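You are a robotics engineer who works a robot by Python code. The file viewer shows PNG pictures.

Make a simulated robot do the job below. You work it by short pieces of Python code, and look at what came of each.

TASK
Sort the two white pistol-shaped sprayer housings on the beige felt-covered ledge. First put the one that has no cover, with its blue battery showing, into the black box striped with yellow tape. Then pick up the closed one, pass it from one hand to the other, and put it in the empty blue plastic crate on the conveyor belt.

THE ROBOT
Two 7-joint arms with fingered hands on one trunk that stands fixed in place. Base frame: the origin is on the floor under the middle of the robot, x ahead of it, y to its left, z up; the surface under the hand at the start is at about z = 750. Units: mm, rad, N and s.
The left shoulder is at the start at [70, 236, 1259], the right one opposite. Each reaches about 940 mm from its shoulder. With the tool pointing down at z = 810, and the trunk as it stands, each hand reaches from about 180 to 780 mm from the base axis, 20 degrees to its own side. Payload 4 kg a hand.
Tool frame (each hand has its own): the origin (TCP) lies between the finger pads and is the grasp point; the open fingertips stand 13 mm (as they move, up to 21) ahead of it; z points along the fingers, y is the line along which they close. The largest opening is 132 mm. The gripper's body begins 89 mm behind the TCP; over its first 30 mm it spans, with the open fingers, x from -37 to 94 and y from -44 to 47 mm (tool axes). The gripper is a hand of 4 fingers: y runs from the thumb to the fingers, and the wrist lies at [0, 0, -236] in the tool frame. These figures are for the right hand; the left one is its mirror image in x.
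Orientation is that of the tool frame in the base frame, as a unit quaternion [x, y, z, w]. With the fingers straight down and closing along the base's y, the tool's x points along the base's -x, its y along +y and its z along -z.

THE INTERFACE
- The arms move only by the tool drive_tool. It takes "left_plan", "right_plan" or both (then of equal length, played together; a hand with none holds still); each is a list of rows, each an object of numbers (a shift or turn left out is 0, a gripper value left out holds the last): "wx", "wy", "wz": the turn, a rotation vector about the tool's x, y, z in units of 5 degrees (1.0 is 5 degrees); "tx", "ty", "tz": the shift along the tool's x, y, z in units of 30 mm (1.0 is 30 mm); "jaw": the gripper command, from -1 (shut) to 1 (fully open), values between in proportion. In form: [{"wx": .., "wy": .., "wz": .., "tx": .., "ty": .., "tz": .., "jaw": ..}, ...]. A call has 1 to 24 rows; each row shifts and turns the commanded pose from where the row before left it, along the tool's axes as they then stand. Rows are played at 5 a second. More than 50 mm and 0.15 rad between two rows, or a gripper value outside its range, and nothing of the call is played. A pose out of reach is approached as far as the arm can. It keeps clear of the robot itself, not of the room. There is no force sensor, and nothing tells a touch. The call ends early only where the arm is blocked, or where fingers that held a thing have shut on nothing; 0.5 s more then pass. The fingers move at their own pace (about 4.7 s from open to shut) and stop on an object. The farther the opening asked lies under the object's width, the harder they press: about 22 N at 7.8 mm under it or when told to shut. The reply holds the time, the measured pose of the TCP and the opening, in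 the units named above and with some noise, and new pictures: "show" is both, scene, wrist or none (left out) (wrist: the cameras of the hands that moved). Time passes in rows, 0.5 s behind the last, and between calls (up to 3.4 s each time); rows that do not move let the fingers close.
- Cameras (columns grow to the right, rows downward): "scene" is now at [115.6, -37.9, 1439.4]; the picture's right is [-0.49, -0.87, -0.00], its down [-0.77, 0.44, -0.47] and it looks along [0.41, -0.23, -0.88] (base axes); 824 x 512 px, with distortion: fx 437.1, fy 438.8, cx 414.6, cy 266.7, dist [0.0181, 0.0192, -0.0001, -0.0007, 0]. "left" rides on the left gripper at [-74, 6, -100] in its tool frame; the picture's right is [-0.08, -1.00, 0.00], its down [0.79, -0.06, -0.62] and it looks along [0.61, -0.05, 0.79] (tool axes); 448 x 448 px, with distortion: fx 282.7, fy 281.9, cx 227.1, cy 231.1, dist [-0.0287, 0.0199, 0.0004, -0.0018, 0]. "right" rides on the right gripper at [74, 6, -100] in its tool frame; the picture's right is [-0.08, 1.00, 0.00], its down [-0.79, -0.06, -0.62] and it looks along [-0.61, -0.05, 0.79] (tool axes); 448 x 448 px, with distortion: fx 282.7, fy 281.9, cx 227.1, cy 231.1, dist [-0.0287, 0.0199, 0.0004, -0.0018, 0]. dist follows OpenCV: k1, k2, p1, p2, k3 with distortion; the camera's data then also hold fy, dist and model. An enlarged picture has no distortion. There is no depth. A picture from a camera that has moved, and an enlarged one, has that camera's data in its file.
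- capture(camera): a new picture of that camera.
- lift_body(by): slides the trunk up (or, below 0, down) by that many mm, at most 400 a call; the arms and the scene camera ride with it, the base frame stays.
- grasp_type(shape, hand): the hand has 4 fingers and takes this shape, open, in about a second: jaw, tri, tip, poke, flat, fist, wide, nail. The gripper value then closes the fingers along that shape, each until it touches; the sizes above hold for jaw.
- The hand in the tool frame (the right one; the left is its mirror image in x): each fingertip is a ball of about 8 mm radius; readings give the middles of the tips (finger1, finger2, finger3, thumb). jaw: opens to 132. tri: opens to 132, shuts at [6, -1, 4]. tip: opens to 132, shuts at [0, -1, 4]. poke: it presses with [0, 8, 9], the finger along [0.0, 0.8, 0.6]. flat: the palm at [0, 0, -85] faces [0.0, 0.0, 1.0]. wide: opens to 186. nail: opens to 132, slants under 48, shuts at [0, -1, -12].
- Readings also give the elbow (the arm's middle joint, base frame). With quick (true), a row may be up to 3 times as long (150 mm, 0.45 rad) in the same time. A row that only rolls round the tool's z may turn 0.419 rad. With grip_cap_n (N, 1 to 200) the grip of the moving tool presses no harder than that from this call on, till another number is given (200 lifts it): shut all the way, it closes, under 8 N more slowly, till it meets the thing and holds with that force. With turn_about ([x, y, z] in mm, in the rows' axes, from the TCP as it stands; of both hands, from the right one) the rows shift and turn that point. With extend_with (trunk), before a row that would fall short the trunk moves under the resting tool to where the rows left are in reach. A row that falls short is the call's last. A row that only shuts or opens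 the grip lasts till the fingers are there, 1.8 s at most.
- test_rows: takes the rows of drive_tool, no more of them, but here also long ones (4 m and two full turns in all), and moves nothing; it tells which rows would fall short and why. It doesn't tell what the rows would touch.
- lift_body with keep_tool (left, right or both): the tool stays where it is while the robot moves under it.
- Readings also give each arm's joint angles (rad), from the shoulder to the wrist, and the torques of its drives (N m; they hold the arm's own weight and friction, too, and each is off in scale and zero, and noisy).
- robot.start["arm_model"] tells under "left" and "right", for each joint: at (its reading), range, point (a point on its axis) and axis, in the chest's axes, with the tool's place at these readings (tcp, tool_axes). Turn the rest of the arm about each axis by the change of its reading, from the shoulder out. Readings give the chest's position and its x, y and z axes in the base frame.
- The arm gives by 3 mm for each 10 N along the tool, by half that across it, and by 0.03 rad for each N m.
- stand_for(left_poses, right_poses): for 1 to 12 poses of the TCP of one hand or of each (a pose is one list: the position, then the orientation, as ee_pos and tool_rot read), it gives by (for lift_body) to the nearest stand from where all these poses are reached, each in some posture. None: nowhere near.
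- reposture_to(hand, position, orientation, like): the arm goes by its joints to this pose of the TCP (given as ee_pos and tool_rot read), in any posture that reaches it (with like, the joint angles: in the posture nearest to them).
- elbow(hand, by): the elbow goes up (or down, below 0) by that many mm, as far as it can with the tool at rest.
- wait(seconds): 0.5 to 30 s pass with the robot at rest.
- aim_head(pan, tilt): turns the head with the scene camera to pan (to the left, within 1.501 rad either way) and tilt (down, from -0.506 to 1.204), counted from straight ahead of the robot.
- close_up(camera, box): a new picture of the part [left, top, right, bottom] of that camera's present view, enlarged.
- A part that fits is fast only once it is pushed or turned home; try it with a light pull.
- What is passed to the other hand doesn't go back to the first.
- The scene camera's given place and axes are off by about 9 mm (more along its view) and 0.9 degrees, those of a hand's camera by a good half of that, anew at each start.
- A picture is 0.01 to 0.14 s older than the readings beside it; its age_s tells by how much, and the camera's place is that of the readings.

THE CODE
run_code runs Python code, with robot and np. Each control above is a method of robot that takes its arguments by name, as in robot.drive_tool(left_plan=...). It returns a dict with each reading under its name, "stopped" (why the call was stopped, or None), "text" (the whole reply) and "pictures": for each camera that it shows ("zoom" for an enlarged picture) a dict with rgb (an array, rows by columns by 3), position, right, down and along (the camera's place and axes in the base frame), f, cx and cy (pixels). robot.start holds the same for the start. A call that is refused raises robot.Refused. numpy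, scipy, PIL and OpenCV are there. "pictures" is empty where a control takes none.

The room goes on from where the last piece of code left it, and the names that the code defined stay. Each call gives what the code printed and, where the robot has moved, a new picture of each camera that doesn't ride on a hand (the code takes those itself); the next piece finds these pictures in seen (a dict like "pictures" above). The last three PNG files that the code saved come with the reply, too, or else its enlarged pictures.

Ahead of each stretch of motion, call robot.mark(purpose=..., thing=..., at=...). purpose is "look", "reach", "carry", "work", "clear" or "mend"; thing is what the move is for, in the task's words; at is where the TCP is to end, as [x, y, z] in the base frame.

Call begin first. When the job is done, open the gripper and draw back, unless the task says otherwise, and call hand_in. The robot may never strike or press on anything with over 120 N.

Request:
begin()

```text
The code runs in /workdir/runs/start0.
time_s: 0.0
left_ee_pos: [564.9, -71.4, 1180.1]
left_tool_rot: [0.0, 1.0, 0.001, -0.001]
left_opening: 131.9
left_shape: jaw
left_fingertips: [[-22.9, 73.7, 5.1], [-0.4, 74.2, 4.7], [23.2, 73.7, 4.5], [0.5, -76.2, 4.2]]
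left_joint angles: [2.447, -0.243, -2.356, 1.203, -0.862, 1.131, -1.623]
left_joint torques: [18.29, 7.87, 2.29, -7.83, -0.07, -0.04, 0.15]
left_elbow: [299.4, 131.0, 1500.0]
right_ee_pos: [402.1, -508.6, 1099.0]
right_tool_rot: [0.001, 1.0, 0.001, 0.0]
right_opening: 132.0
right_shape: jaw
right_fingertips: [[23.3, 73.4, 4.2], [-0.4, 73.4, 4.8], [-23.3, 73.8, 5.0], [-0.6, -74.4, 4.3]]
right_joint angles: [-0.042, 2.136, 0.03, 1.911, -1.342, 0.52, 0.424]
right_joint torques: [9.54, 16.01, 7.53, -1.43, 0.3, -0.38, 0.09]
right_elbow: [106.8, -528.3, 1444.9]
trunk travel left (down, up): [-738.0, 202.0]
chest position: [3.2, -3.0, 1259.2]
chest axes: [[1.0, -0.0002, -0.0029], [0.0002, 1.0, 0.0023], [0.0029, -0.0023, 1.0]]
head pan, tilt: [-0.515, 1.08]
at 0 s; pictures: scene
```

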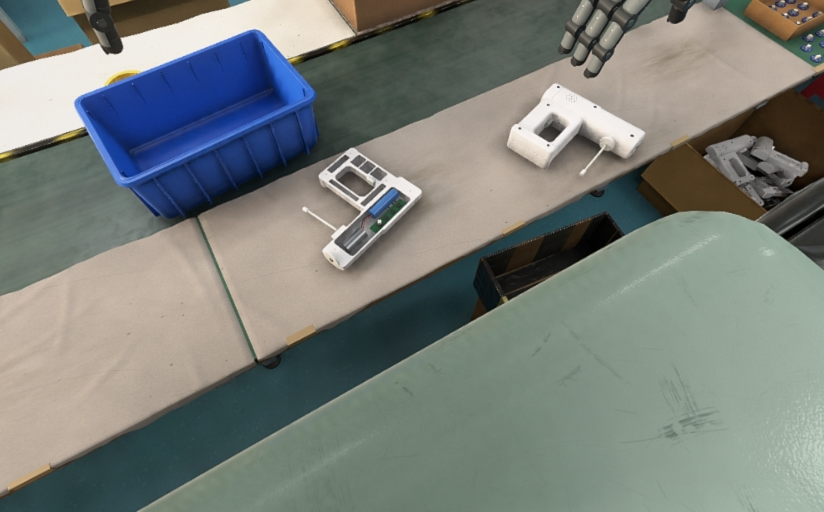

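```python
s=robot.start
for k,v in s.items():
    if k not in('pictures','text'): print(k,v)
for k,p in s['pictures'].items():
    print(k,{a:b for a,b in p.items() if a!='rgb'})
from PIL import Image
r=robot.close_up(camera='scene',box=[280,130,450,285])
Image.fromarray(r['pictures']['zoom']['rgb']).save('a.png')
print({a:b for a,b in r['pictures']['zoom'].items() if a!='rgb'}, r['pictures']['zoom']['rgb'].shape)
zA=r['pictures']['zoom']
r=robot.close_up(camera='scene',box=[490,65,660,190])
Image.fromarray(r['pictures']['zoom']['rgb']).save('b.png')
zB=r['pictures']['zoom']
r=robot.close_up(camera='scene',box=[450,190,660,340])
Image.fromarray(r['pictures']['zoom']['rgb']).save('c.png')
zC=r['pictures']['zoom']
```

```text
stopped None
time_s 0.0
left_ee_pos [564.9, -71.4, 1180.1]
left_tool_rot [0.0, 1.0, 0.001, -0.001]
left_opening 131.9
left_shape jaw
left_fingertips [[-22.9, 73.7, 5.1], [-0.4, 74.2, 4.7], [23.2, 73.7, 4.5], [0.5, -76.2, 4.2]]
left_joint angles [2.447, -0.243, -2.356, 1.203, -0.862, 1.131, -1.623]
left_joint torques [18.29, 7.87, 2.29, -7.83, -0.07, -0.04, 0.15]
left_elbow [299.4, 131.0, 1500.0]
right_ee_pos [402.1, -508.6, 1099.0]
right_tool_rot [0.001, 1.0, 0.001, 0.0]
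right_opening 132.0
right_shape jaw
right_fingertips [[23.3, 73.4, 4.2], [-0.4, 73.4, 4.8], [-23.3, 73.8, 5.0], [-0.6, -74.4, 4.3]]
right_joint angles [-0.042, 2.136, 0.03, 1.911, -1.342, 0.52, 0.424]
right_joint torques [9.54, 16.01, 7.53, -1.43, 0.3, -0.38, 0.09]
right_elbow [106.8, -528.3, 1444.9]
trunk travel left (down, up) [-738.0, 202.0]
chest position [3.2, -3.0, 1259.2]
chest axes [[1.0, -0.0002, -0.0029], [0.0002, 1.0, 0.0023], [0.0029, -0.0023, 1.0]]
head pan, tilt [-0.515, 1.08]
arm_model {'left': {'at': [2.44713, -0.24243, -2.35567, 1.20236, -0.86149, 1.13132, -1.62385], 'range': [[-1.15192, 2.96706], [-0.40143, 2.56563], [-2.56563, 2.56563], [0.03491, 2.51327], [-1.46608, 1.46608], [-2.00713, 2.00713], [-3.00197, 3.00197]], 'point': [[66.3, 165.1, 0.1], [66.3, 238.4, -0.1], [130.8, 213.5, 77.9], [295.0, 134.0, 241.7], [484.7, -69.1, 194.1], [555.8, -65.5, 161.0], [556.0, -65.7, 106.0]], 'axis': [[0.0, -1.0, 0.0023], [-0.7703, 0.0014, 0.6377], [-0.6191, 0.2383, -0.7483], [0.6531, 0.6854, -0.322], [-0.4204, -0.0255, -0.907], [-0.0526, 0.9986, -0.0037], [-0.0049, 0.0035, 1.0]], 'slides': [False, False, False, False, False, False, False], 'tcp': [556.9, -66.3, -75.3], 'tool_axes': [[-1.0, 0.0004, -0.0049], [0.0004, 1.0, -0.0034], [0.0049, -0.0035, -1.0]]}, 'right': {'at': [-0.04189, 2.13681, 0.02932, 1.91114, -1.34216, 0.52081, 0.42342], 'range': [[-1.15192, 2.96706], [-0.40143, 2.56563], [-2.56563, 2.56563], [0.03491, 2.51327], [-1.46608, 1.46608], [-2.00713, 2.00713], [-3.00197, 3.00197]], 'point': [[66.3, -159.4, 0.8], [66.3, -232.7, 1.0], [68.5, -320.5, 57.0], [104.9, -524.9, 187.3], [378.1, -466.7, 149.1], [394.5, -502.6, 81.2], [394.8, -502.8, 26.2]], 'axis': [[0.0, -1.0, 0.0023], [-0.9992, 0.0001, 0.0389], [0.0209, -0.8429, 0.5377], [0.0035, 0.5379, 0.843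], [0.3534, -0.7893, 0.5021], [0.9119, 0.4104, 0.0032], [0.0051, -0.0034, -1.0]], 'slides': [False, False, False, False, False, False, False], 'tcp': [395.7, -503.4, -155.1], 'tool_axes': [[-1.0, 0.0005, -0.0051], [0.0005, 1.0, -0.0034], [0.0051, -0.0034, -1.0]]}}
scene {'position': array([ 115.6,  -37.9, 1439.4]), 'right': array([-4.924e-01, -8.703e-01, -5.000e-04]), 'down': array([-0.7692,  0.4355, -0.4677]), 'along': array([ 0.4073, -0.2299, -0.8839]), 'f': 437.1, 'cx': 414.6, 'cy': 266.7, 'fy': 438.8, 'dist': array([ 0.0181,  0.0192, -0.0001, -0.0007,  0.    ]), 'model': 'radial', 'age_s': 0.028}
right {'position': array([ 328.7, -502.1, 1198.8]), 'right': array([0.0784, 0.9969, 0.002 ]), 'down': array([ 0.7853, -0.063 ,  0.6159]), 'along': array([ 0.6141, -0.0467, -0.7879]), 'f': 282.7, 'cx': 227.1, 'cy': 231.1, 'fy': 281.9, 'dist': array([-0.0287,  0.0199,  0.0004, -0.0018,  0.    ]), 'model': 'radial', 'age_s': 0.046}
left {'position': array([ 636.5,  -65.2, 1278.4]), 'right': array([ 0.0762, -0.997 , -0.0012]), 'down': array([-0.7839, -0.0607,  0.6179]), 'along': array([-0.6162, -0.0461, -0.7863]), 'f': 282.7, 'cx': 227.1, 'cy': 231.1, 'fy': 281.9, 'dist': array([-0.0287,  0.0199,  0.0004, -0.0018,  0.    ]), 'model': 'radial', 'age_s': 0.042}
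{'position': array([ 115.6,  -37.9, 1439.4]), 'right': array([-4.924e-01, -8.703e-01, -5.000e-04]), 'down': array([-0.7692,  0.4355, -0.4677]), 'along': array([ 0.4073, -0.2299, -0.8839]), 'f': 1449.6, 'cx': 575.7, 'cy': 450.5, 'age_s': 0.028} (511, 824, 3)
at 0 s; pictures: a.png, b.png, c.png
```

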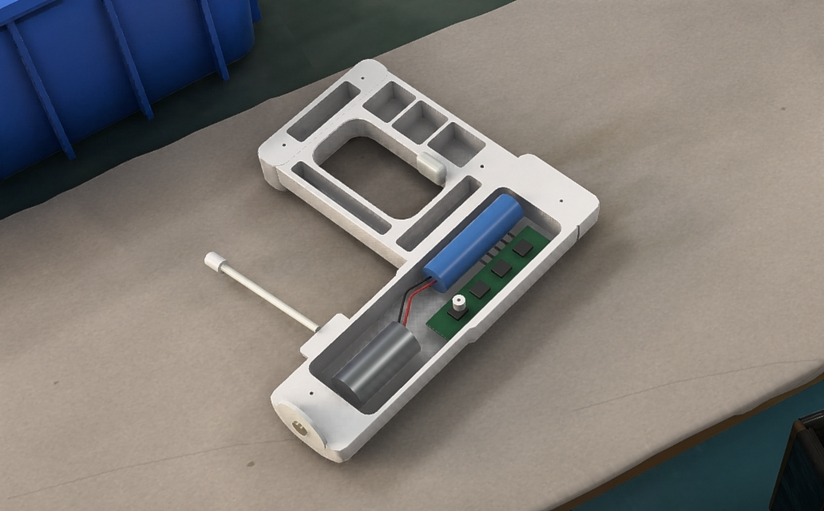

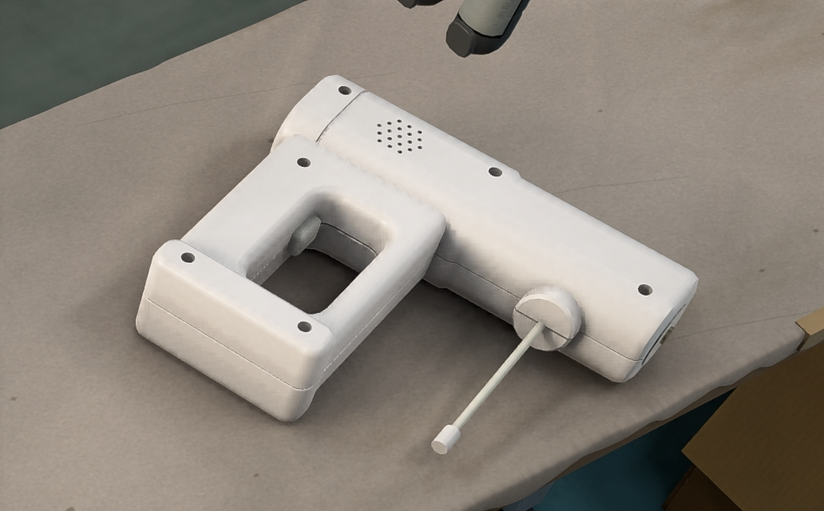

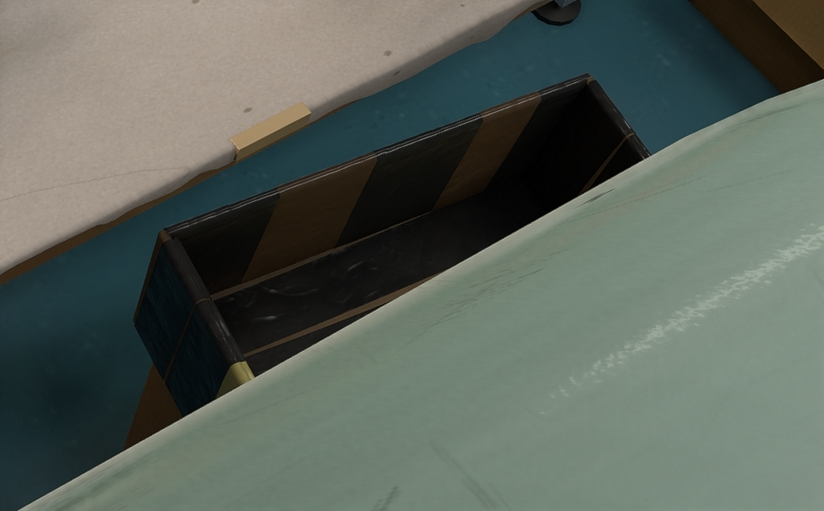

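```python
for h in('left','right'):
    r=robot.capture(camera=h); p=r['pictures'][h]
    globals()['c0_'+h]=p
    Image.fromarray(p['rgb']).resize((896,896),Image.LANCZOS).save(h+'.png')
p=robot.capture(camera='scene')['pictures']['scene']; c0_scene=p
Image.fromarray(p['rgb']).resize((1648,1024),Image.LANCZOS).save('s.png')
```

```text
at 0 s; pictures: left.png, right.png, s.png
```

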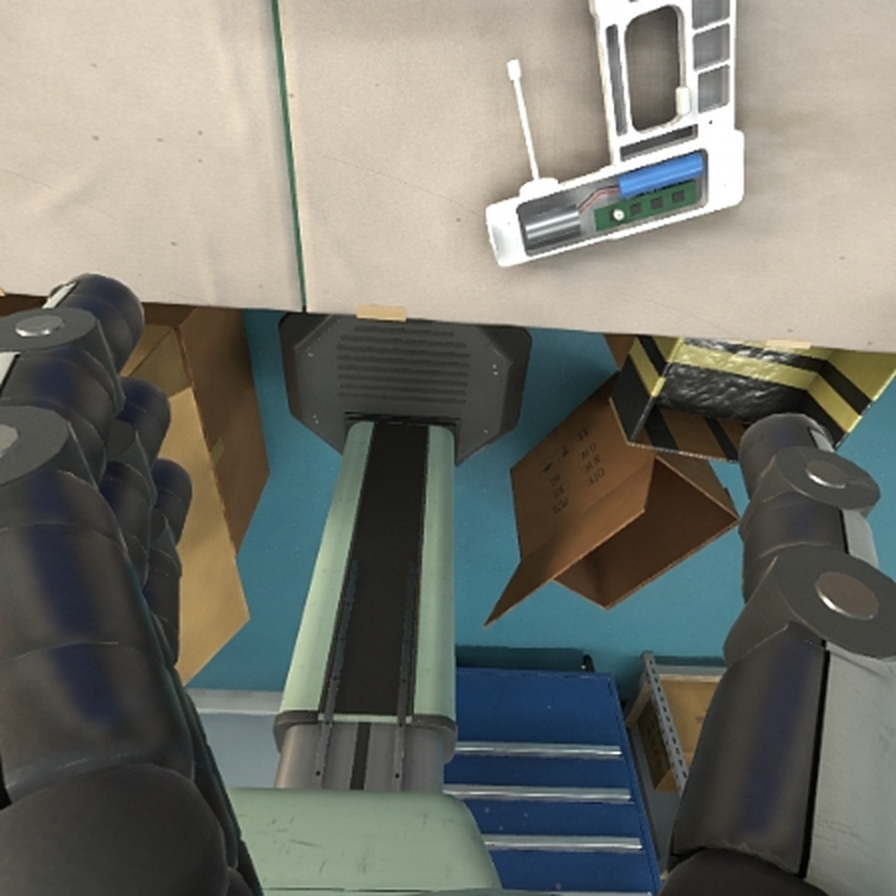

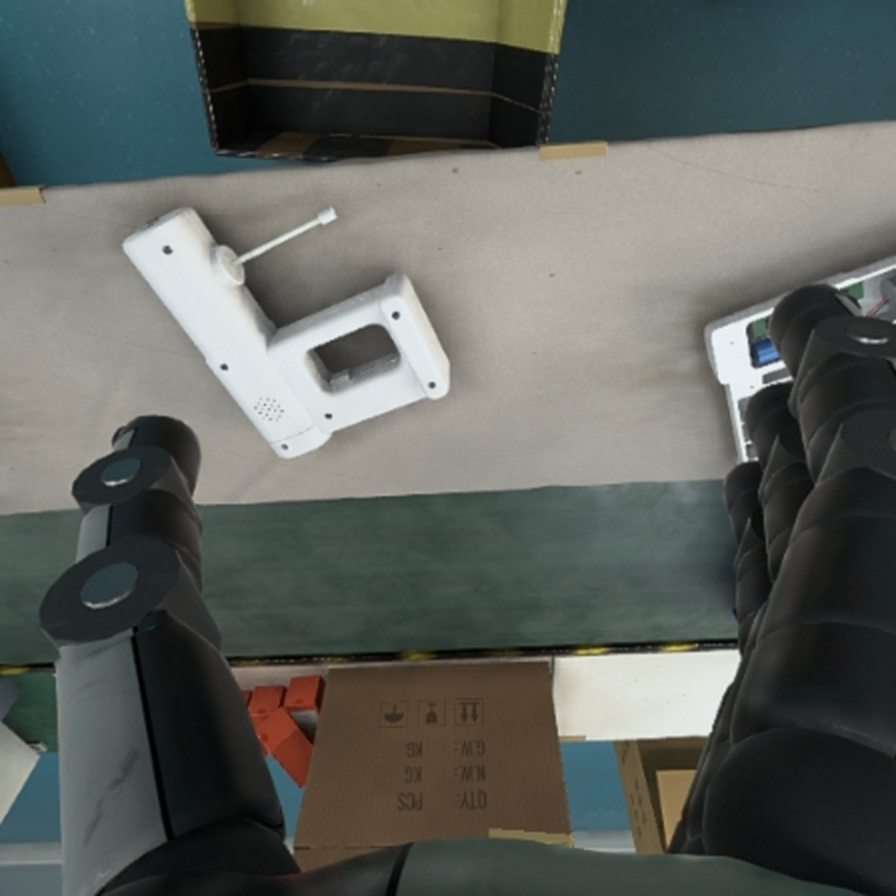

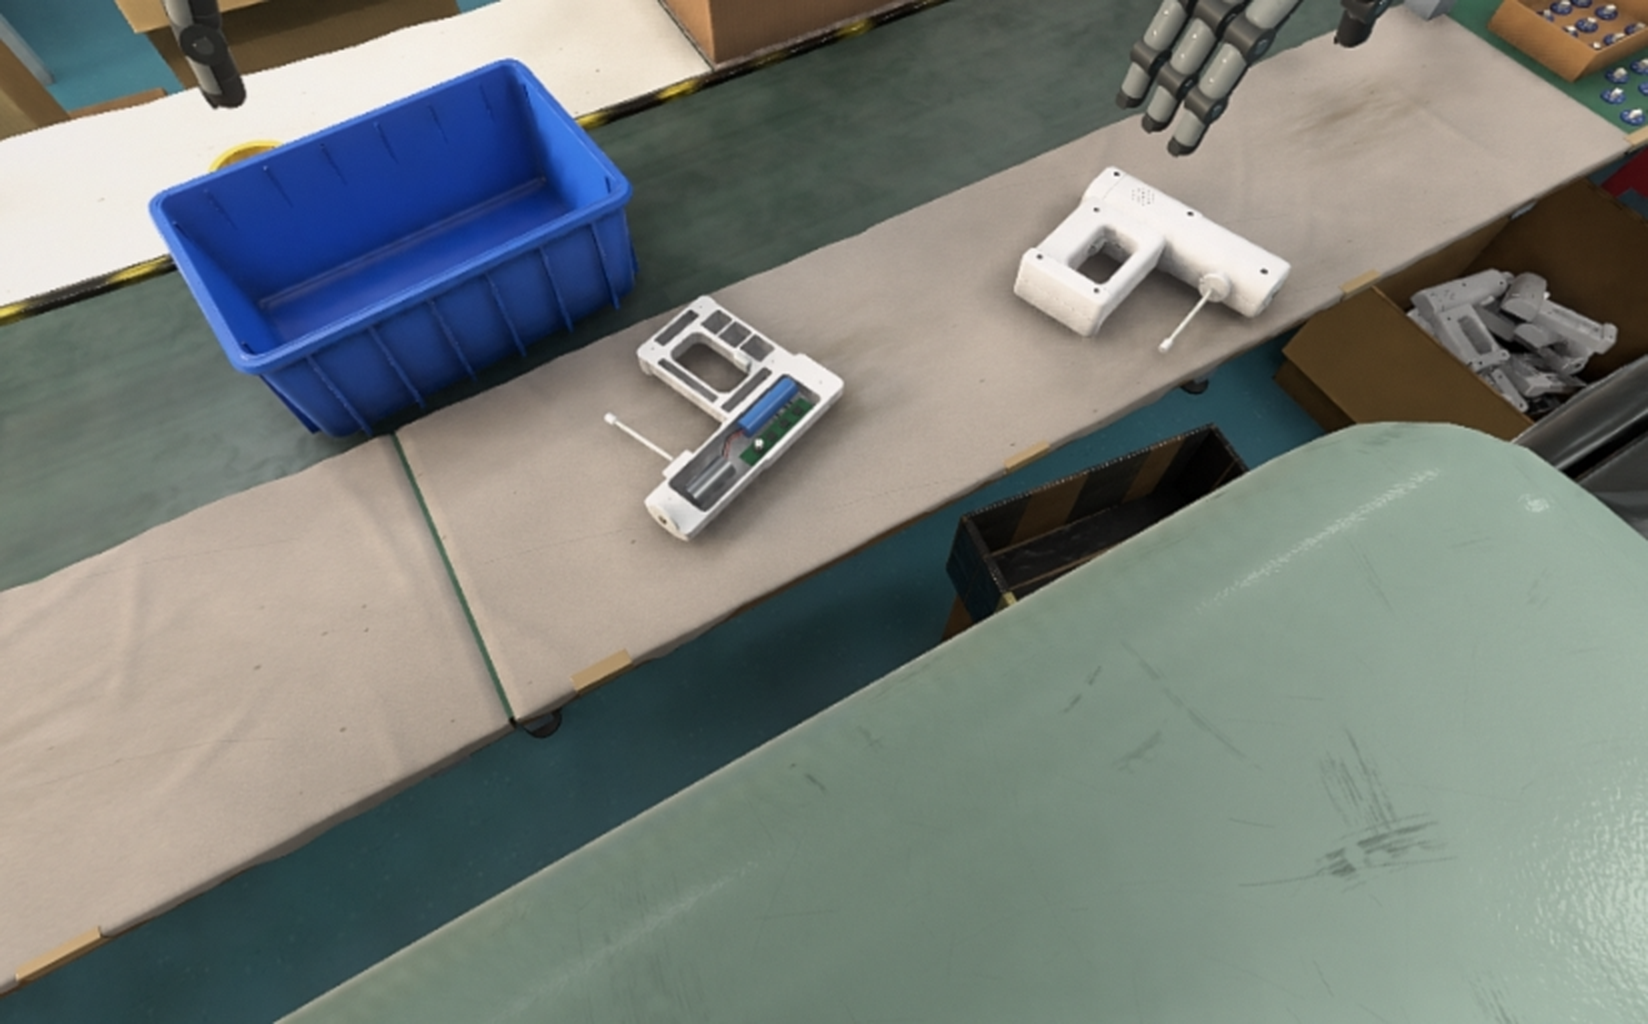

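```python
import cv2
from scipy.spatial.transform import Rotation as Rot
np.set_printoptions(precision=1,suppress=True)
def ray(p,u,v):
    f=p['f'];fy=p.get('fy',f)
    if 'dist' in p and p['dist'] is not None:
        K=np.array([[f,0,p['cx']],[0,fy,p['cy']],[0,0,1.]])
        x,y=cv2.undistortPoints(np.array([[[u,v]]],float),K,np.array(p['dist'],float))[0,0]
    else: x,y=(u-p['cx'])/f,(v-p['cy'])/fy
    d=np.array(p['along'])+x*np.array(p['right'])+y*np.array(p['down'])
    return np.array(p['position'],float),d/np.linalg.norm(d)
def onz(p,u,v,z):
    o,d=ray(p,u,v); return o+d*(z-o[2])/d[2]
def tri(*obs):
    A=np.zeros((3,3));b=np.zeros(3);R=[ray(*o) for o in obs]
    for o,d in R:
        M=np.eye(3)-np.outer(d,d);A+=M;b+=M@o
    X=np.linalg.solve(A,b)
    return X,[round(float(np.linalg.norm(np.cross(X-o,d))),1) for o,d in R]
def proj(p,X):
    X=np.atleast_2d(np.array(X,float))-p['position']
    c=np.stack([X@p['right'],X@p['down'],X@p['along']],1)
    f=p['f'];fy=p.get('fy',f)
    K=np.array([[f,0,p['cx']],[0,fy,p['cy']],[0,0,1.]])
    d=np.array(p['dist'],float) if 'dist' in p else np.zeros(5)
    return cv2.projectPoints(c,np.zeros(3),np.zeros(3),K,d)[0][:,0]
def zoom(cam,box,name=None,scale=1):
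    p=robot.close_up(camera=cam,box=box)['pictures']['zoom']
    if name: save(p,name,scale)
    return p
def save(p,name,scale=1):
    im=Image.fromarray(p['rgb'])
    if scale!=1: im=im.resize((im.width*scale,im.height*scale),Image.LANCZOS)
    im.save(name)
zLA=zoom('left',[230,0,390,160],'a.png',2)
zRB=zoom('right',[50,70,240,260],'b.png',2)
zLC=zoom('left',[290,130,448,288],'c.png',2)
print(zLA['rgb'].shape)
```

```text
(448, 448, 3)
at 0 s; pictures: a.png, b.png, c.png
```

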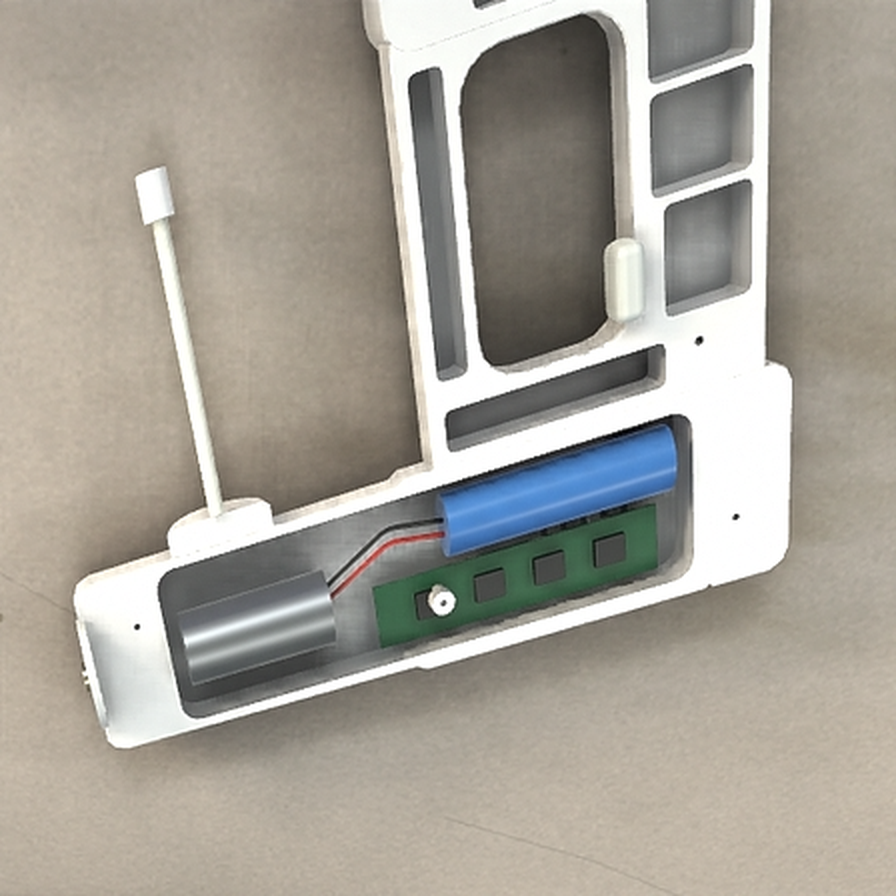

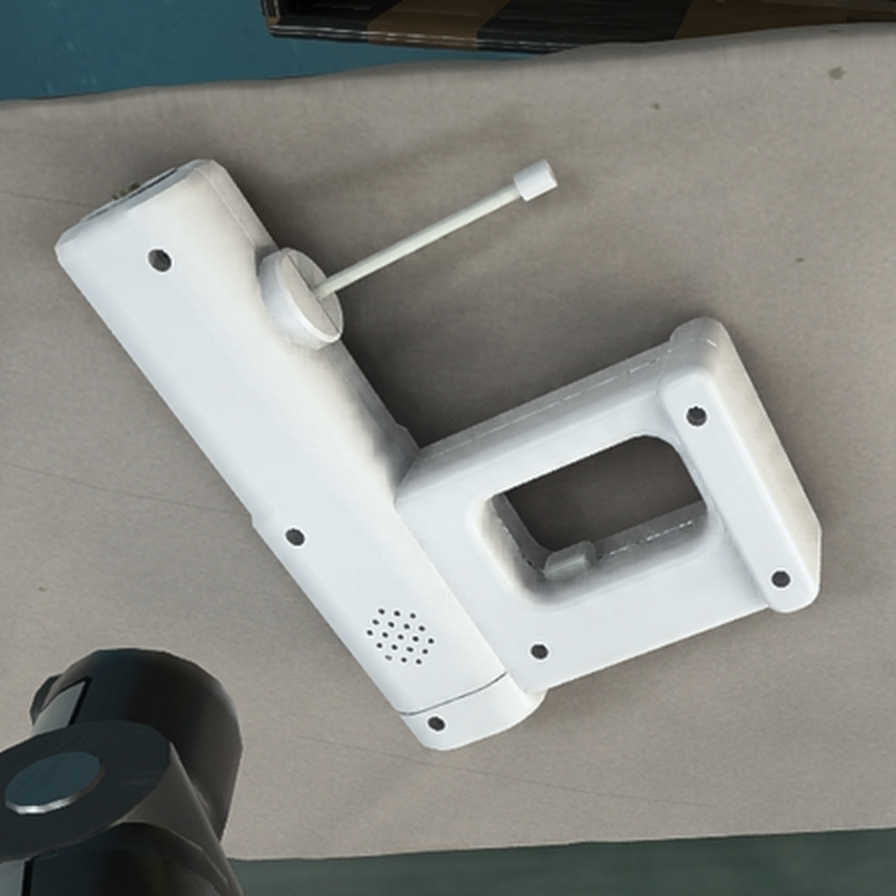

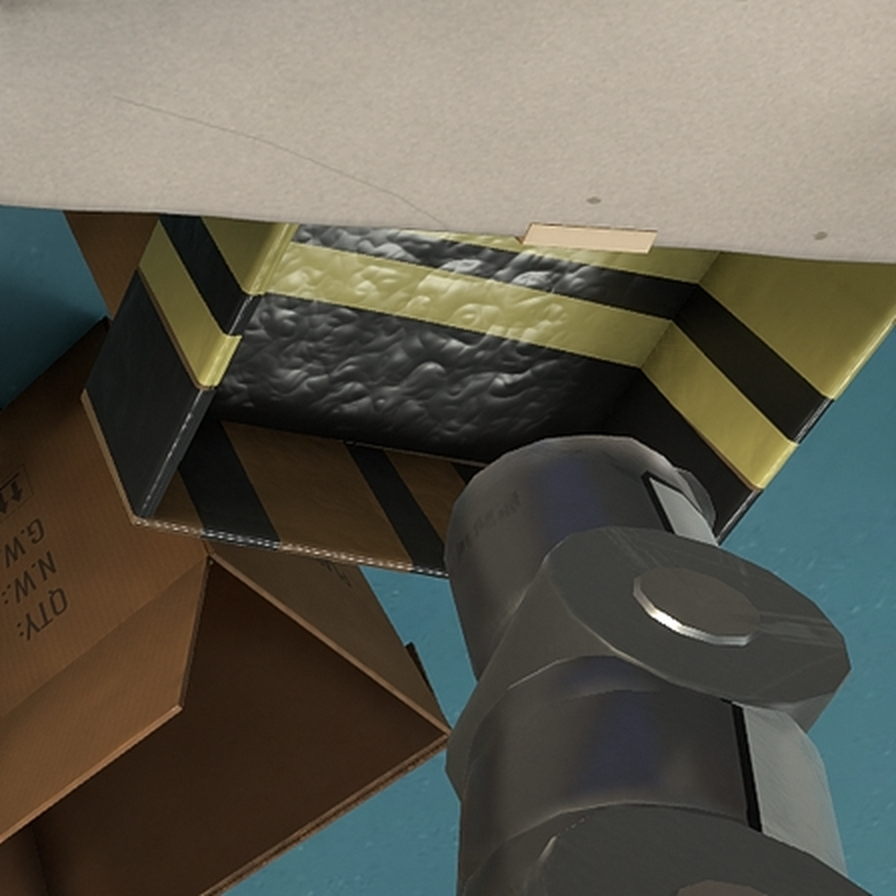

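```python
def h(p,U,V,s=2): return (p,(U+.5)/s-.5,(V+.5)/s-.5)
A={'hole_nose':((311.5,393),(137,627)),'hole_rear':((561.5,201),(736,517)),'hole_grip':((482,166),(699,341)),'knob':((459,300),(443,602)),'tubetip':((214,261),(154,195)),'tubebase':((318,331),(214,515))}
for k,(a,b) in A.items(): print(k,*tri((zA,*a),h(zLA,*b)))
B={'nose':((645.5,289.5),(160,260)),'mid':((495.5,172),(295,537)),'rear':((344.5,90.5),(436,723)),'grip':((304,162.5),(540,651)),'foot_r':((187.5,258),(781,579)),'foot_f':((304.5,326.5),(697,416)),'tip':((446,439),(535,180)),'tubebase':((542,325),(319,293))}
for k,(a,b) in B.items(): print(k,*tri((zB,*a),h(zRB,*b)))
print('spot1',*tri((zC,248,110),h(zLC,594,201),h(c0_right,578,172)))
print('spot2',*tri((zC,388,53),h(zLC,821,236),h(zRB,837,73)))
print('spot2 s-r',*tri((zC,388,53),h(zRB,837,73)))
print('spot2 l-r',*tri(h(zLC,821,236),h(zRB,837,73)))
print('spot2 s-l',*tri((zC,388,53),h(zLC,821,236)))
zRC=zoom('right',[80,0,300,220],'a.png',2)
zK=zoom('scene',[60,15,340,230],'b.png',2)
```

```text
hole_nose [ 509.8 -111.6  793.8] [7.5, 7.5]
hole_rear [ 552.8 -279.6  796.6] [4.3, 4.3]
hole_grip [ 594.1 -252.2  799.4] [4.7, 4.7]
knob [ 523.7 -202.1  794.3] [5.6, 5.6]
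tubetip [ 614.2 -101.2  789.8] [8.3, 8.3]
tubebase [ 541.9 -129.6  795.1] [7.0, 7.0]
nose [ 436.5 -697.3  818.8] [5.9, 5.9]
mid [ 532.7 -694.3  809.3] [7.8, 7.8]
rear [ 622.  -674.7  797.6] [8.7, 8.7]
grip [ 594.4 -628.8  794.1] [8.2, 8.2]
foot_r [ 567.9 -536.7  798.5] [7.5, 7.5]
foot_f [ 503.  -556.1  803.6] [7.1, 7.1]
tip [ 435.4 -598.6  771.7] [6.1, 6.1]
tubebase [ 458.  -667.7  790.6] [6.0, 6.0]
spot1 [ 422.6 -416.3  754.9] [7.2, 2.5, 5.5]
spot2 [ 415.2 -504.1  756.2] [6.0, 1.4, 5.3]
spot2 s-r [ 416.3 -504.6  752.4] [5.5, 5.5]
spot2 l-r [ 412.2 -507.4  753.1] [1.5, 1.5]
spot2 s-l [ 417.7 -497.9  763.1] [1.6, 1.6]
at 0 s; pictures: a.png, b.png
```

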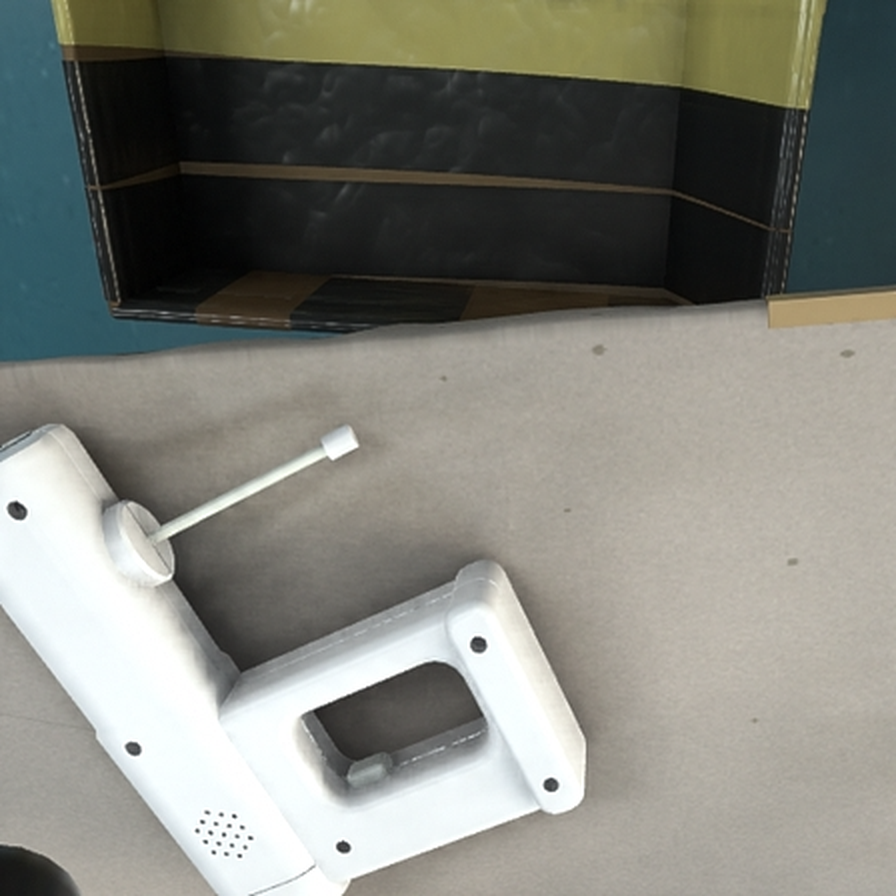

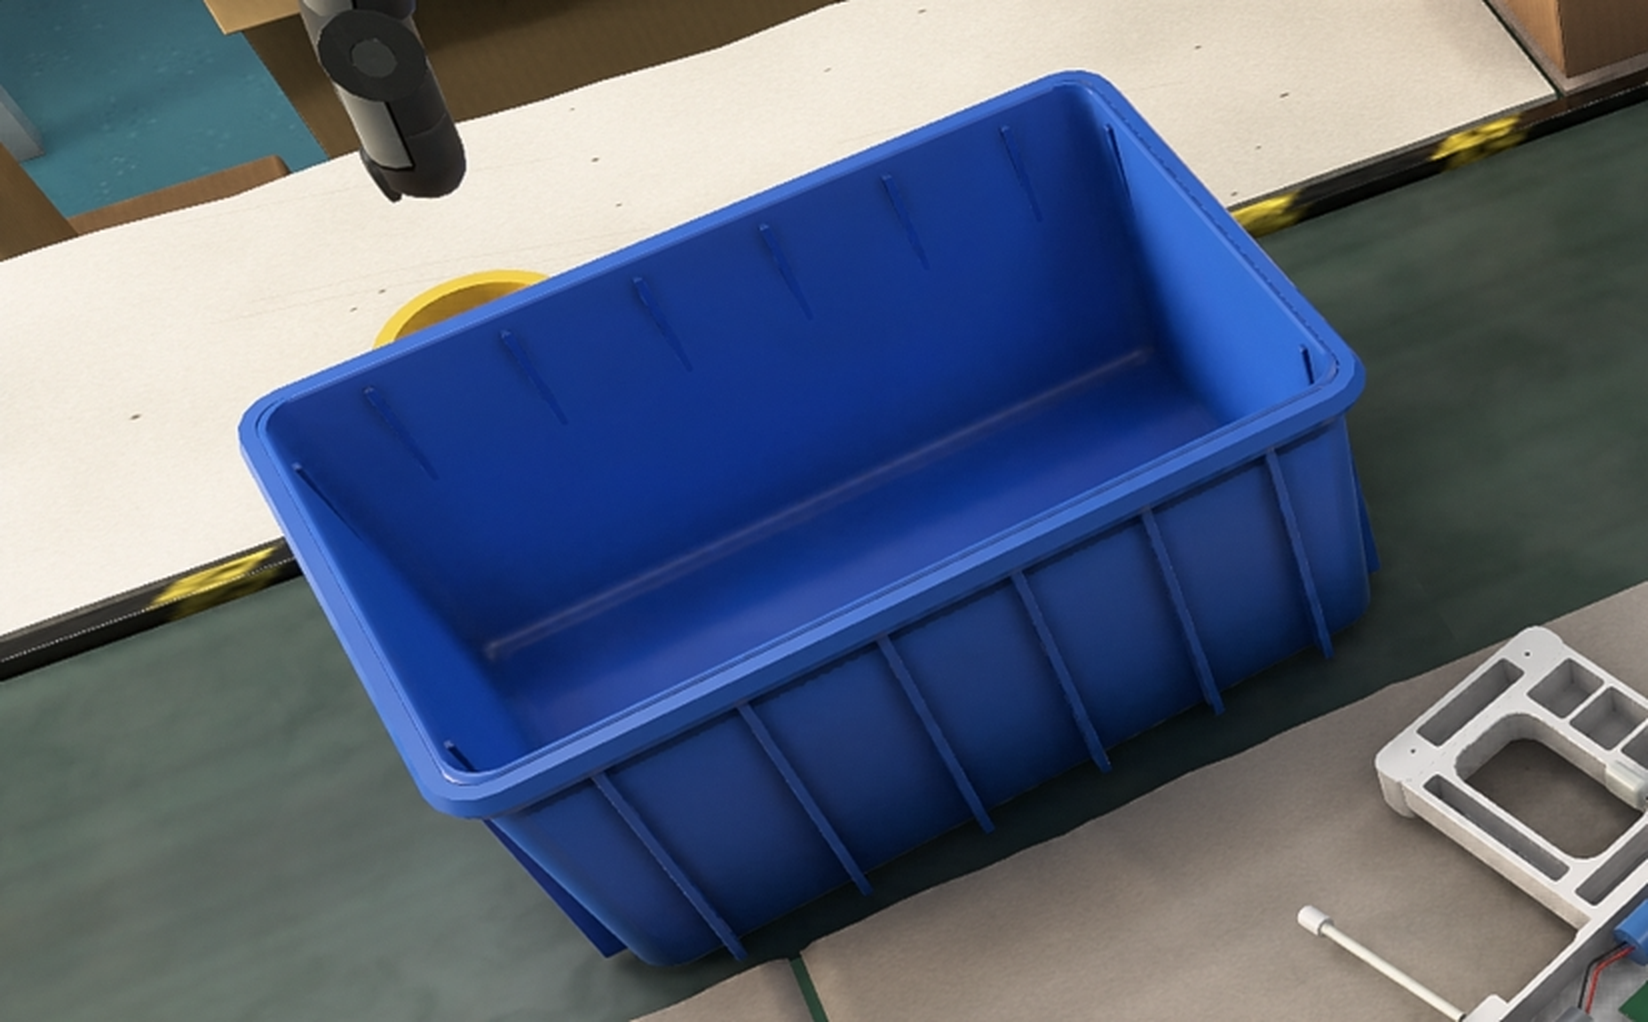

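```python
zS1=zoom('scene',[150,240,370,380],'a.png',2)
zL1=zoom('left',[30,20,250,240],'b.png',2)
zS2=zoom('scene',[470,110,710,260],'c.png',2)
```

```text
at 0 s; pictures: a.png, b.png, c.png
```

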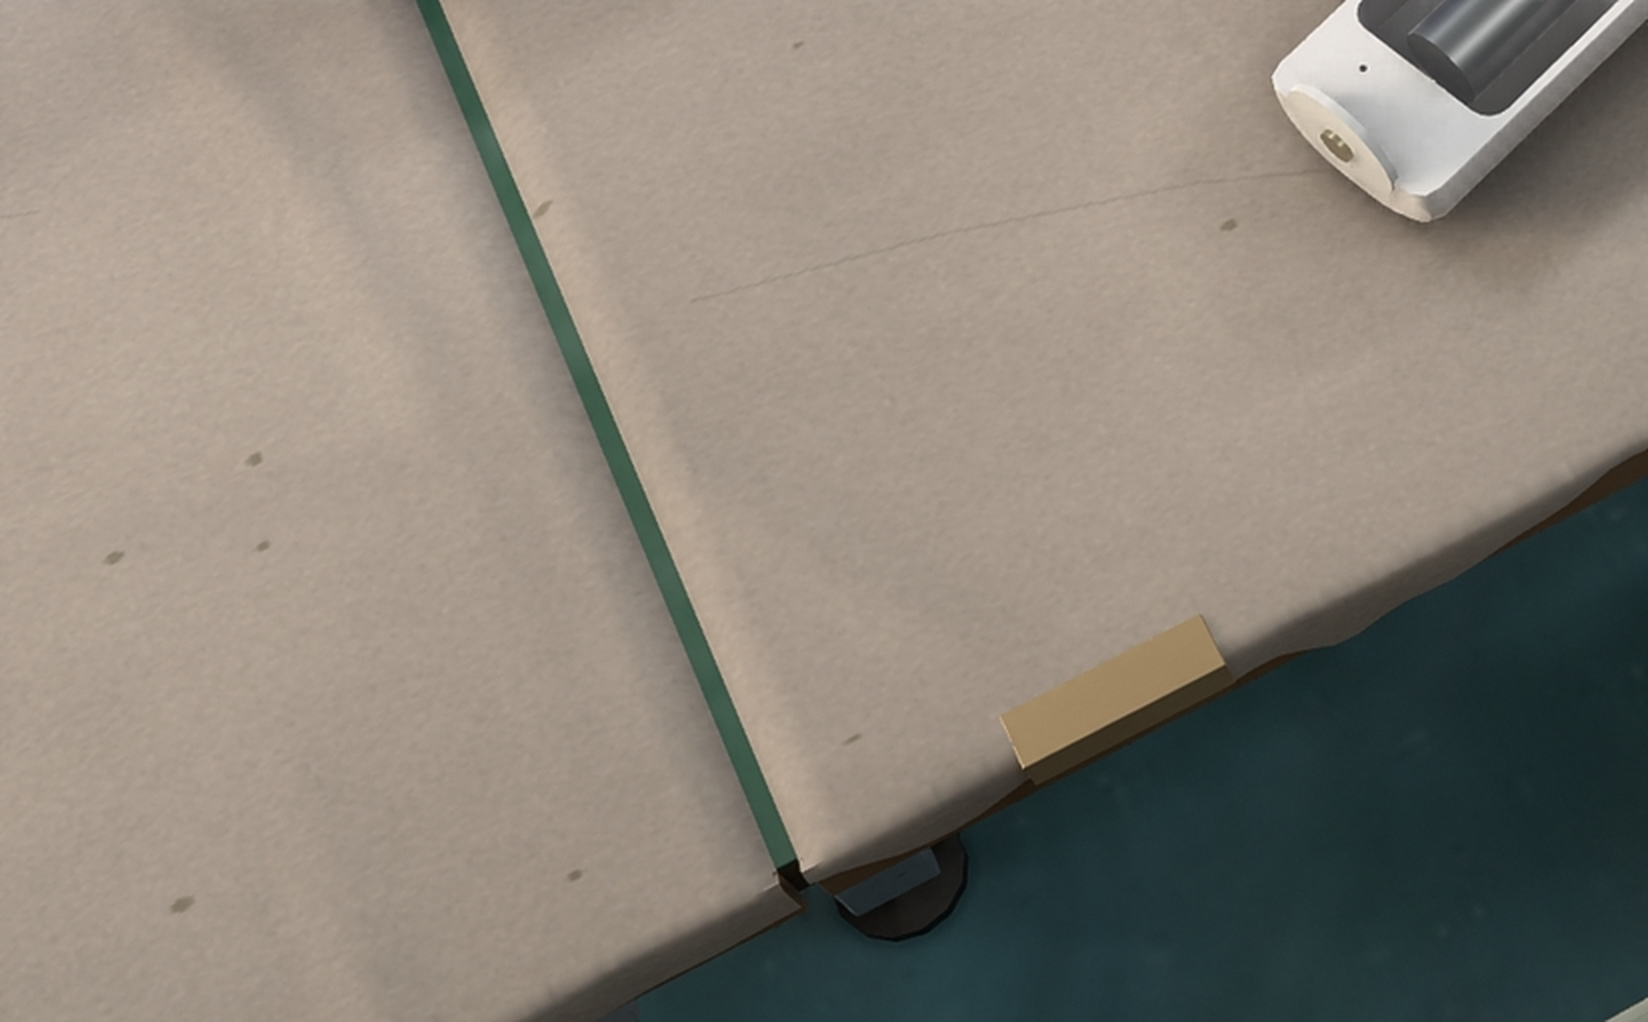

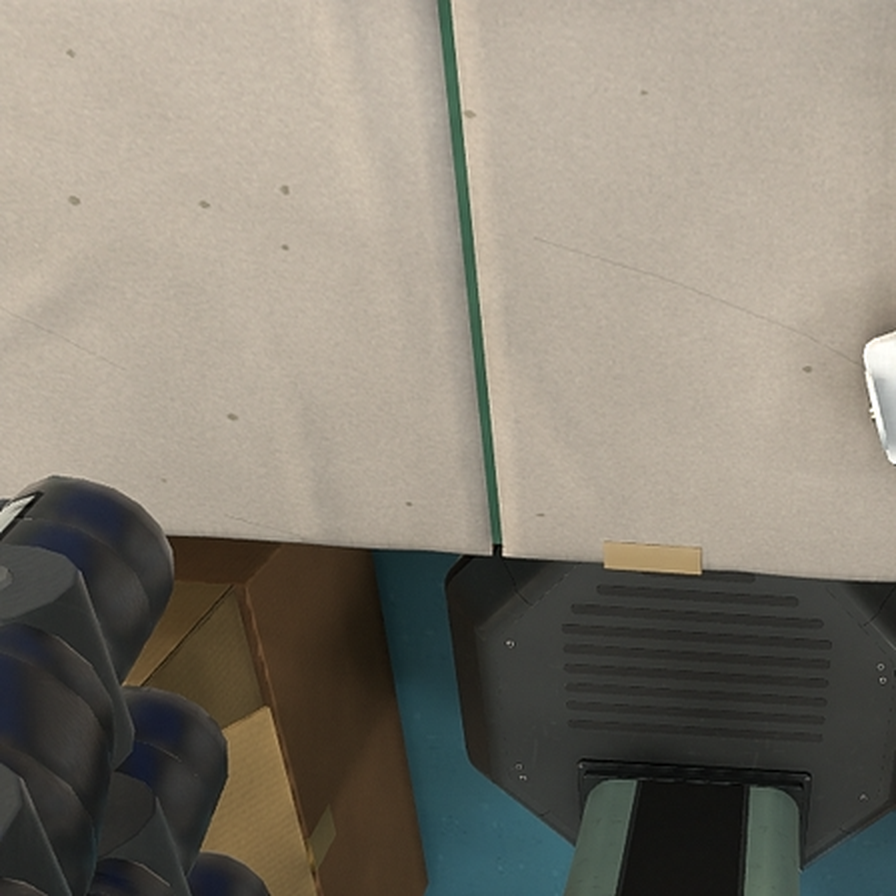

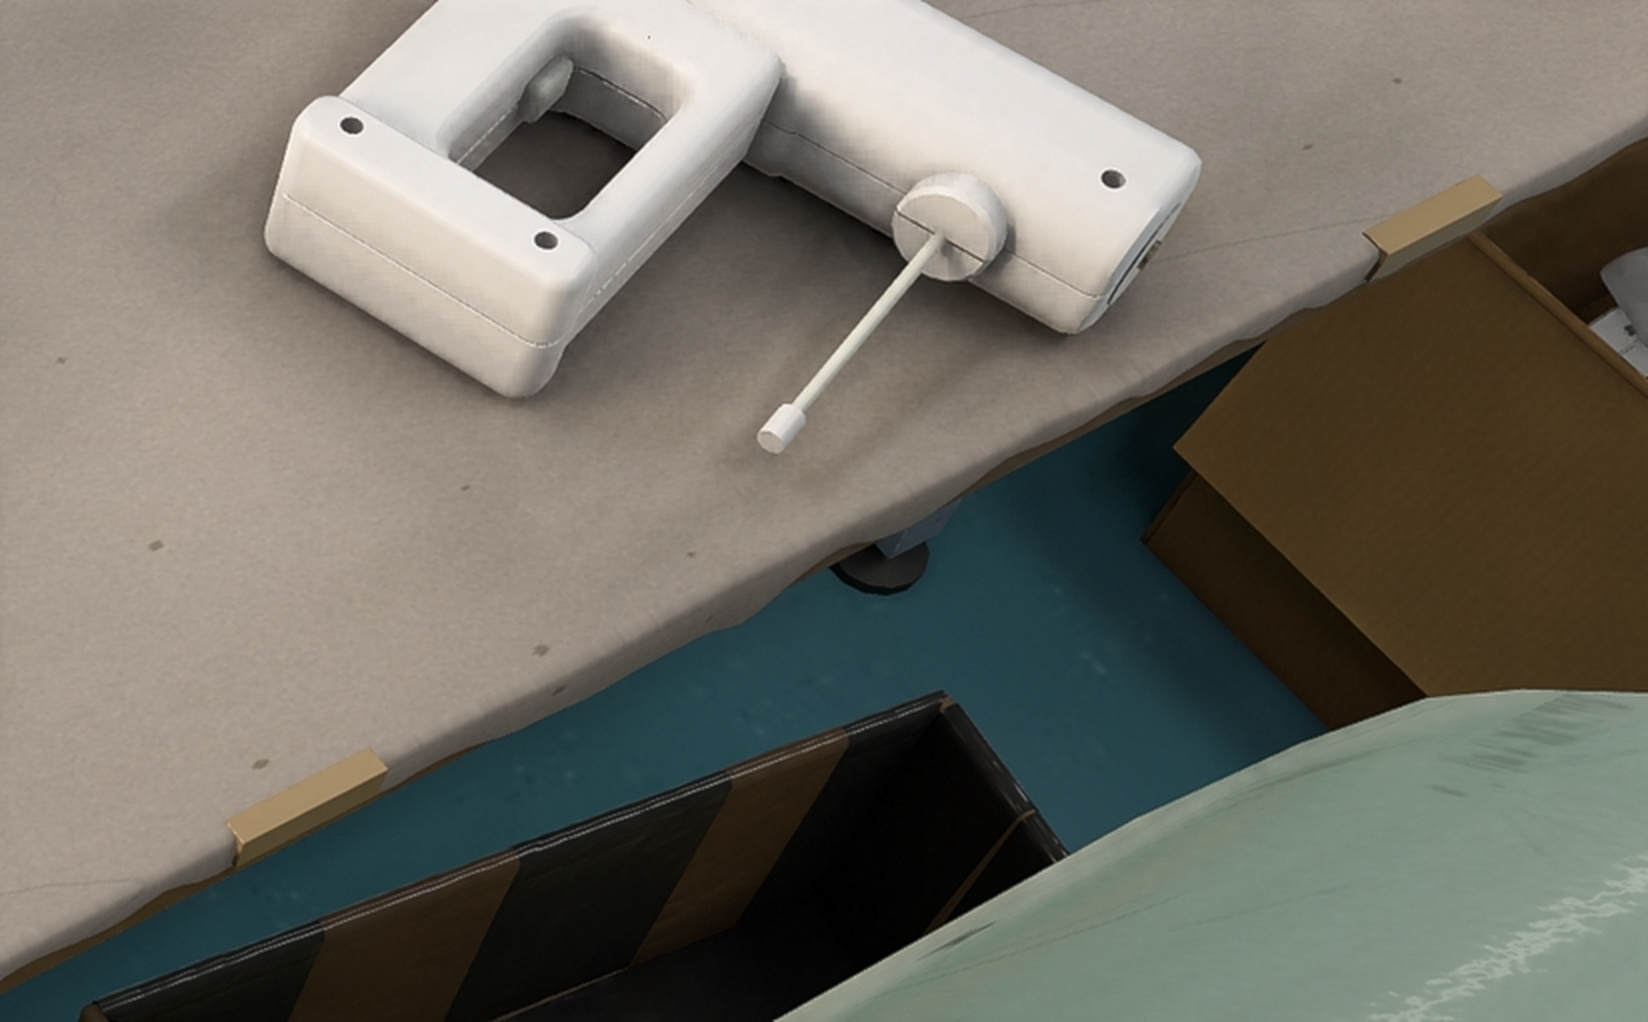

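```python
from scipy.optimize import least_squares
OBS={}
def add(k,cam,o): OBS.setdefault(k,[]).append((cam,)+tuple(o))
for k,(a,b) in A.items(): add('A'+k,'scene',(zA,*a)); add('A'+k,'left',h(zLA,*b))
for k,(a,b) in B.items(): add('B'+k,'scene',(zB,*a)); add('B'+k,'right',h(zRB,*b))
for i,(a,b) in enumerate([((798,45),(644,92)),((543,208),(469,114)),((1229,225),(808,369)),((254,459),(285,189)),((263,546),(285,247)),((115,557),(205,204)),((182,904),(233,416)),((574,875),(409,504)),((852,739),(540,515)),((1001,718),(605,541)),((1201,615),(702,546))]):
    add('T%d'%i,'scene',h(zS1,*a)); add('T%d'%i,'left',h(zL1,*b))
for k,a,b,c in [('Ts1',(261,764),(594,201),(848,353)),('Ts2',(541,650),(821,236),(599,350)),('Ts3',(691,554),None,(444,378)),('Ts4',(465,488),None,(567,510)),('Ts5',(156,546),None,(793,562)),('Ts6',(61,360),None,(755,720)),('Tt1',(371,748),(657,230),(771,327)),('Tt2',(228,822),(531,224),None)]:
    add(k,'scene',h(zS2,*a))
    if b: add(k,'left',h(zLC,*b))
    if c: add(k,'right',h(zRC,*c))
add('Cfr','scene',h(zS2,944,693)); add('Cfr','right',h(zRC,112,318))
add('Cliner','scene',h(zS2,1029,812)); add('Cliner','right',h(zRC,95,187))
add('Clinel','scene',(zC,204,300)); add('Clinel','right',h(zRC,783,231))
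CAM={c:np.zeros(6) for c in('scene','left','right')}
def corr(p,cam,x=None):
    x=CAM[cam] if x is None else x
    M=np.stack([p['right'],p['down'],p['along']],1)
    q=dict(p); q['position']=np.array(p['position'])+M@x[3:]
    M2=M@Rot.from_rotvec(x[:3]).as_matrix()
    q['right'],q['down'],q['along']=M2.T
    return q
def BA(verbose=True):
    keys=list(OBS); cams=list(CAM)
    X0=[tri(*[o[1:] for o in OBS[k]])[0] for k in keys]
    L=[]
    for i,k in enumerate(keys):
        for cam,p,u,v in OBS[k]:
            M=np.stack([p['right'],p['down'],p['along']],1); o,d=ray(p,u,v)
            dc=np.linalg.solve(M,d)
            L.append((i,cams.index(cam),M,o,dc/np.linalg.norm(dc)))
    I=np.array([l[0] for l in L]);C=np.array([l[1] for l in L]);Ms=np.array([l[2] for l in L]);Os=np.array([l[3] for l in L]);Ds=np.array([l[4] for l in L])
    Tm=np.array([k[0]=='T' for k in keys])
    sig=np.array([[.009]*3+[4,4,7],[.005]*3+[2.5,2.5,4],[.005]*3+[2.5,2.5,4]])
    def f(x):
        c=x[:18].reshape(3,6); zt=x[18]; P=x[19:].reshape(-1,3)
        Rm=Rot.from_rotvec(c[:,:3]).as_matrix()
        v=np.einsum('nji,nj->ni',Ms,P[I]-Os)-c[C,3:]
        v=np.einsum('nji,nj->ni',Rm[C],v); v/=np.linalg.norm(v,axis=1)[:,None]
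        return np.r_[((v-Ds)/0.0008).ravel(),(c/sig).ravel(),(P[Tm,2]-zt)/1.0,(zt-750)/4]
    r=least_squares(f,np.r_[np.zeros(18),750,np.ravel(X0)],x_scale='jac',loss='soft_l1',f_scale=2)
    for j,c in enumerate(cams): CAM[c]=r.x[6*j:6*j+6]; print(c,np.degrees(CAM[c][:3]).round(2).tolist(),CAM[c][3:])
    P=dict(zip(keys,r.x[19:].reshape(-1,3)))
    print('ztable',r.x[18],'cost',r.cost)
    res=np.linalg.norm(r.fun[:3*len(L)].reshape(-1,3),axis=1)
    if verbose:
        for i,k in enumerate(keys): print(k,P[k],res[I==i])
    return P
P=BA()
```

```text
scene [-0.03, 0.54, 0.2] [ 7.3  3.8 17.2]
left [-0.04, -0.2, 0.29] [-1.5 -0.9 -1.2]
right [0.14, -0.12, -0.41] [ 0.1  1.7 -2.7]
ztable 750.5530323154926 cost 12.947423839030613
Ahole_nose [ 505.9 -119.   777.3] [0.1 0.1]
Ahole_rear [ 549.1 -291.5  777.2] [0.3 0.2]
Ahole_grip [ 592.1 -264.7  777.6] [0.2 0.1]
Aknob [ 519.5 -211.5  776.5] [0.3 0.2]
Atubetip [ 614.  -109.9  767.8] [0.9 0.6]
Atubebase [ 538.7 -137.8  776.8] [0.5 0.3]
Bnose [ 436.5 -712.7  801.4] [0.2 0.1]
Bmid [ 529.6 -702.4  801.7] [0.2 0.1]
Brear [ 610.9 -675.   801.1] [0.5 0.2]
Bgrip [ 584.6 -630.5  796.4] [0.1 0.1]
Bfoot_r [ 557.8 -538.9  801.6] [0. 0.]
Bfoot_f [ 496.3 -559.7  802.1] [0.2 0.1]
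Btip [ 431.1 -605.1  764.6] [0.3 0.1]
Btubebase [ 456.1 -677.9  778.8] [0.7 0.3]
T0 [595.7  -5.9 750.7] [0.2 0.1]
T1 [583.6  62.3 750.4] [0.4 0.3]
T2 [498.9 -76.6 750.7] [0.3 0.2]
T3 [553.  139.1 751. ] [0.4 0.2]
T4 [531.6 143.6 750.7] [0.2 0.1]
T5 [545.2 172.8 750.8] [0.2 0.1]
T6 [460.3 181.6 750.5] [0.1 0.1]
T7 [424.9 107.7 750.7] [0.1 0.1]
T8 [424.   45.9 750.8] [0.3 0.3]
T9 [412.8  15.8 750.3] [0.4 0.3]
T10 [413.3 -31.3 750. ] [0.4 0.3]
Ts1 [ 417.9 -419.7  750.8] [0.1 0.3 0.2]
Ts2 [ 410.4 -508.8  750.6] [0.4 0.4 0.3]
Ts3 [ 415.6 -565.8  750.4] [0.5 0.2]
Ts4 [ 465.7 -525.3  750.2] [0.6 0.3]
Ts5 [ 492.4 -436.9  750.4] [0.3 0.1]
Ts6 [ 561.2 -451.3  750.5] [0.2 0.1]
Tt1 [ 407.7 -447.7  750.7] [1.1 1.  0.7]
Tt2 [ 407.2 -401.2  750.5] [0.3 0.3]
Cfr [ 413.9 -760.1  548.1] [0.7 0.4]
Cliner [ 358.4 -746.6  555.2] [0.1 0.1]
Clinel [ 400.6 -418.6  552.4] [0.6 0.4]
at 0 s; pictures: none, as the robot has not moved
```

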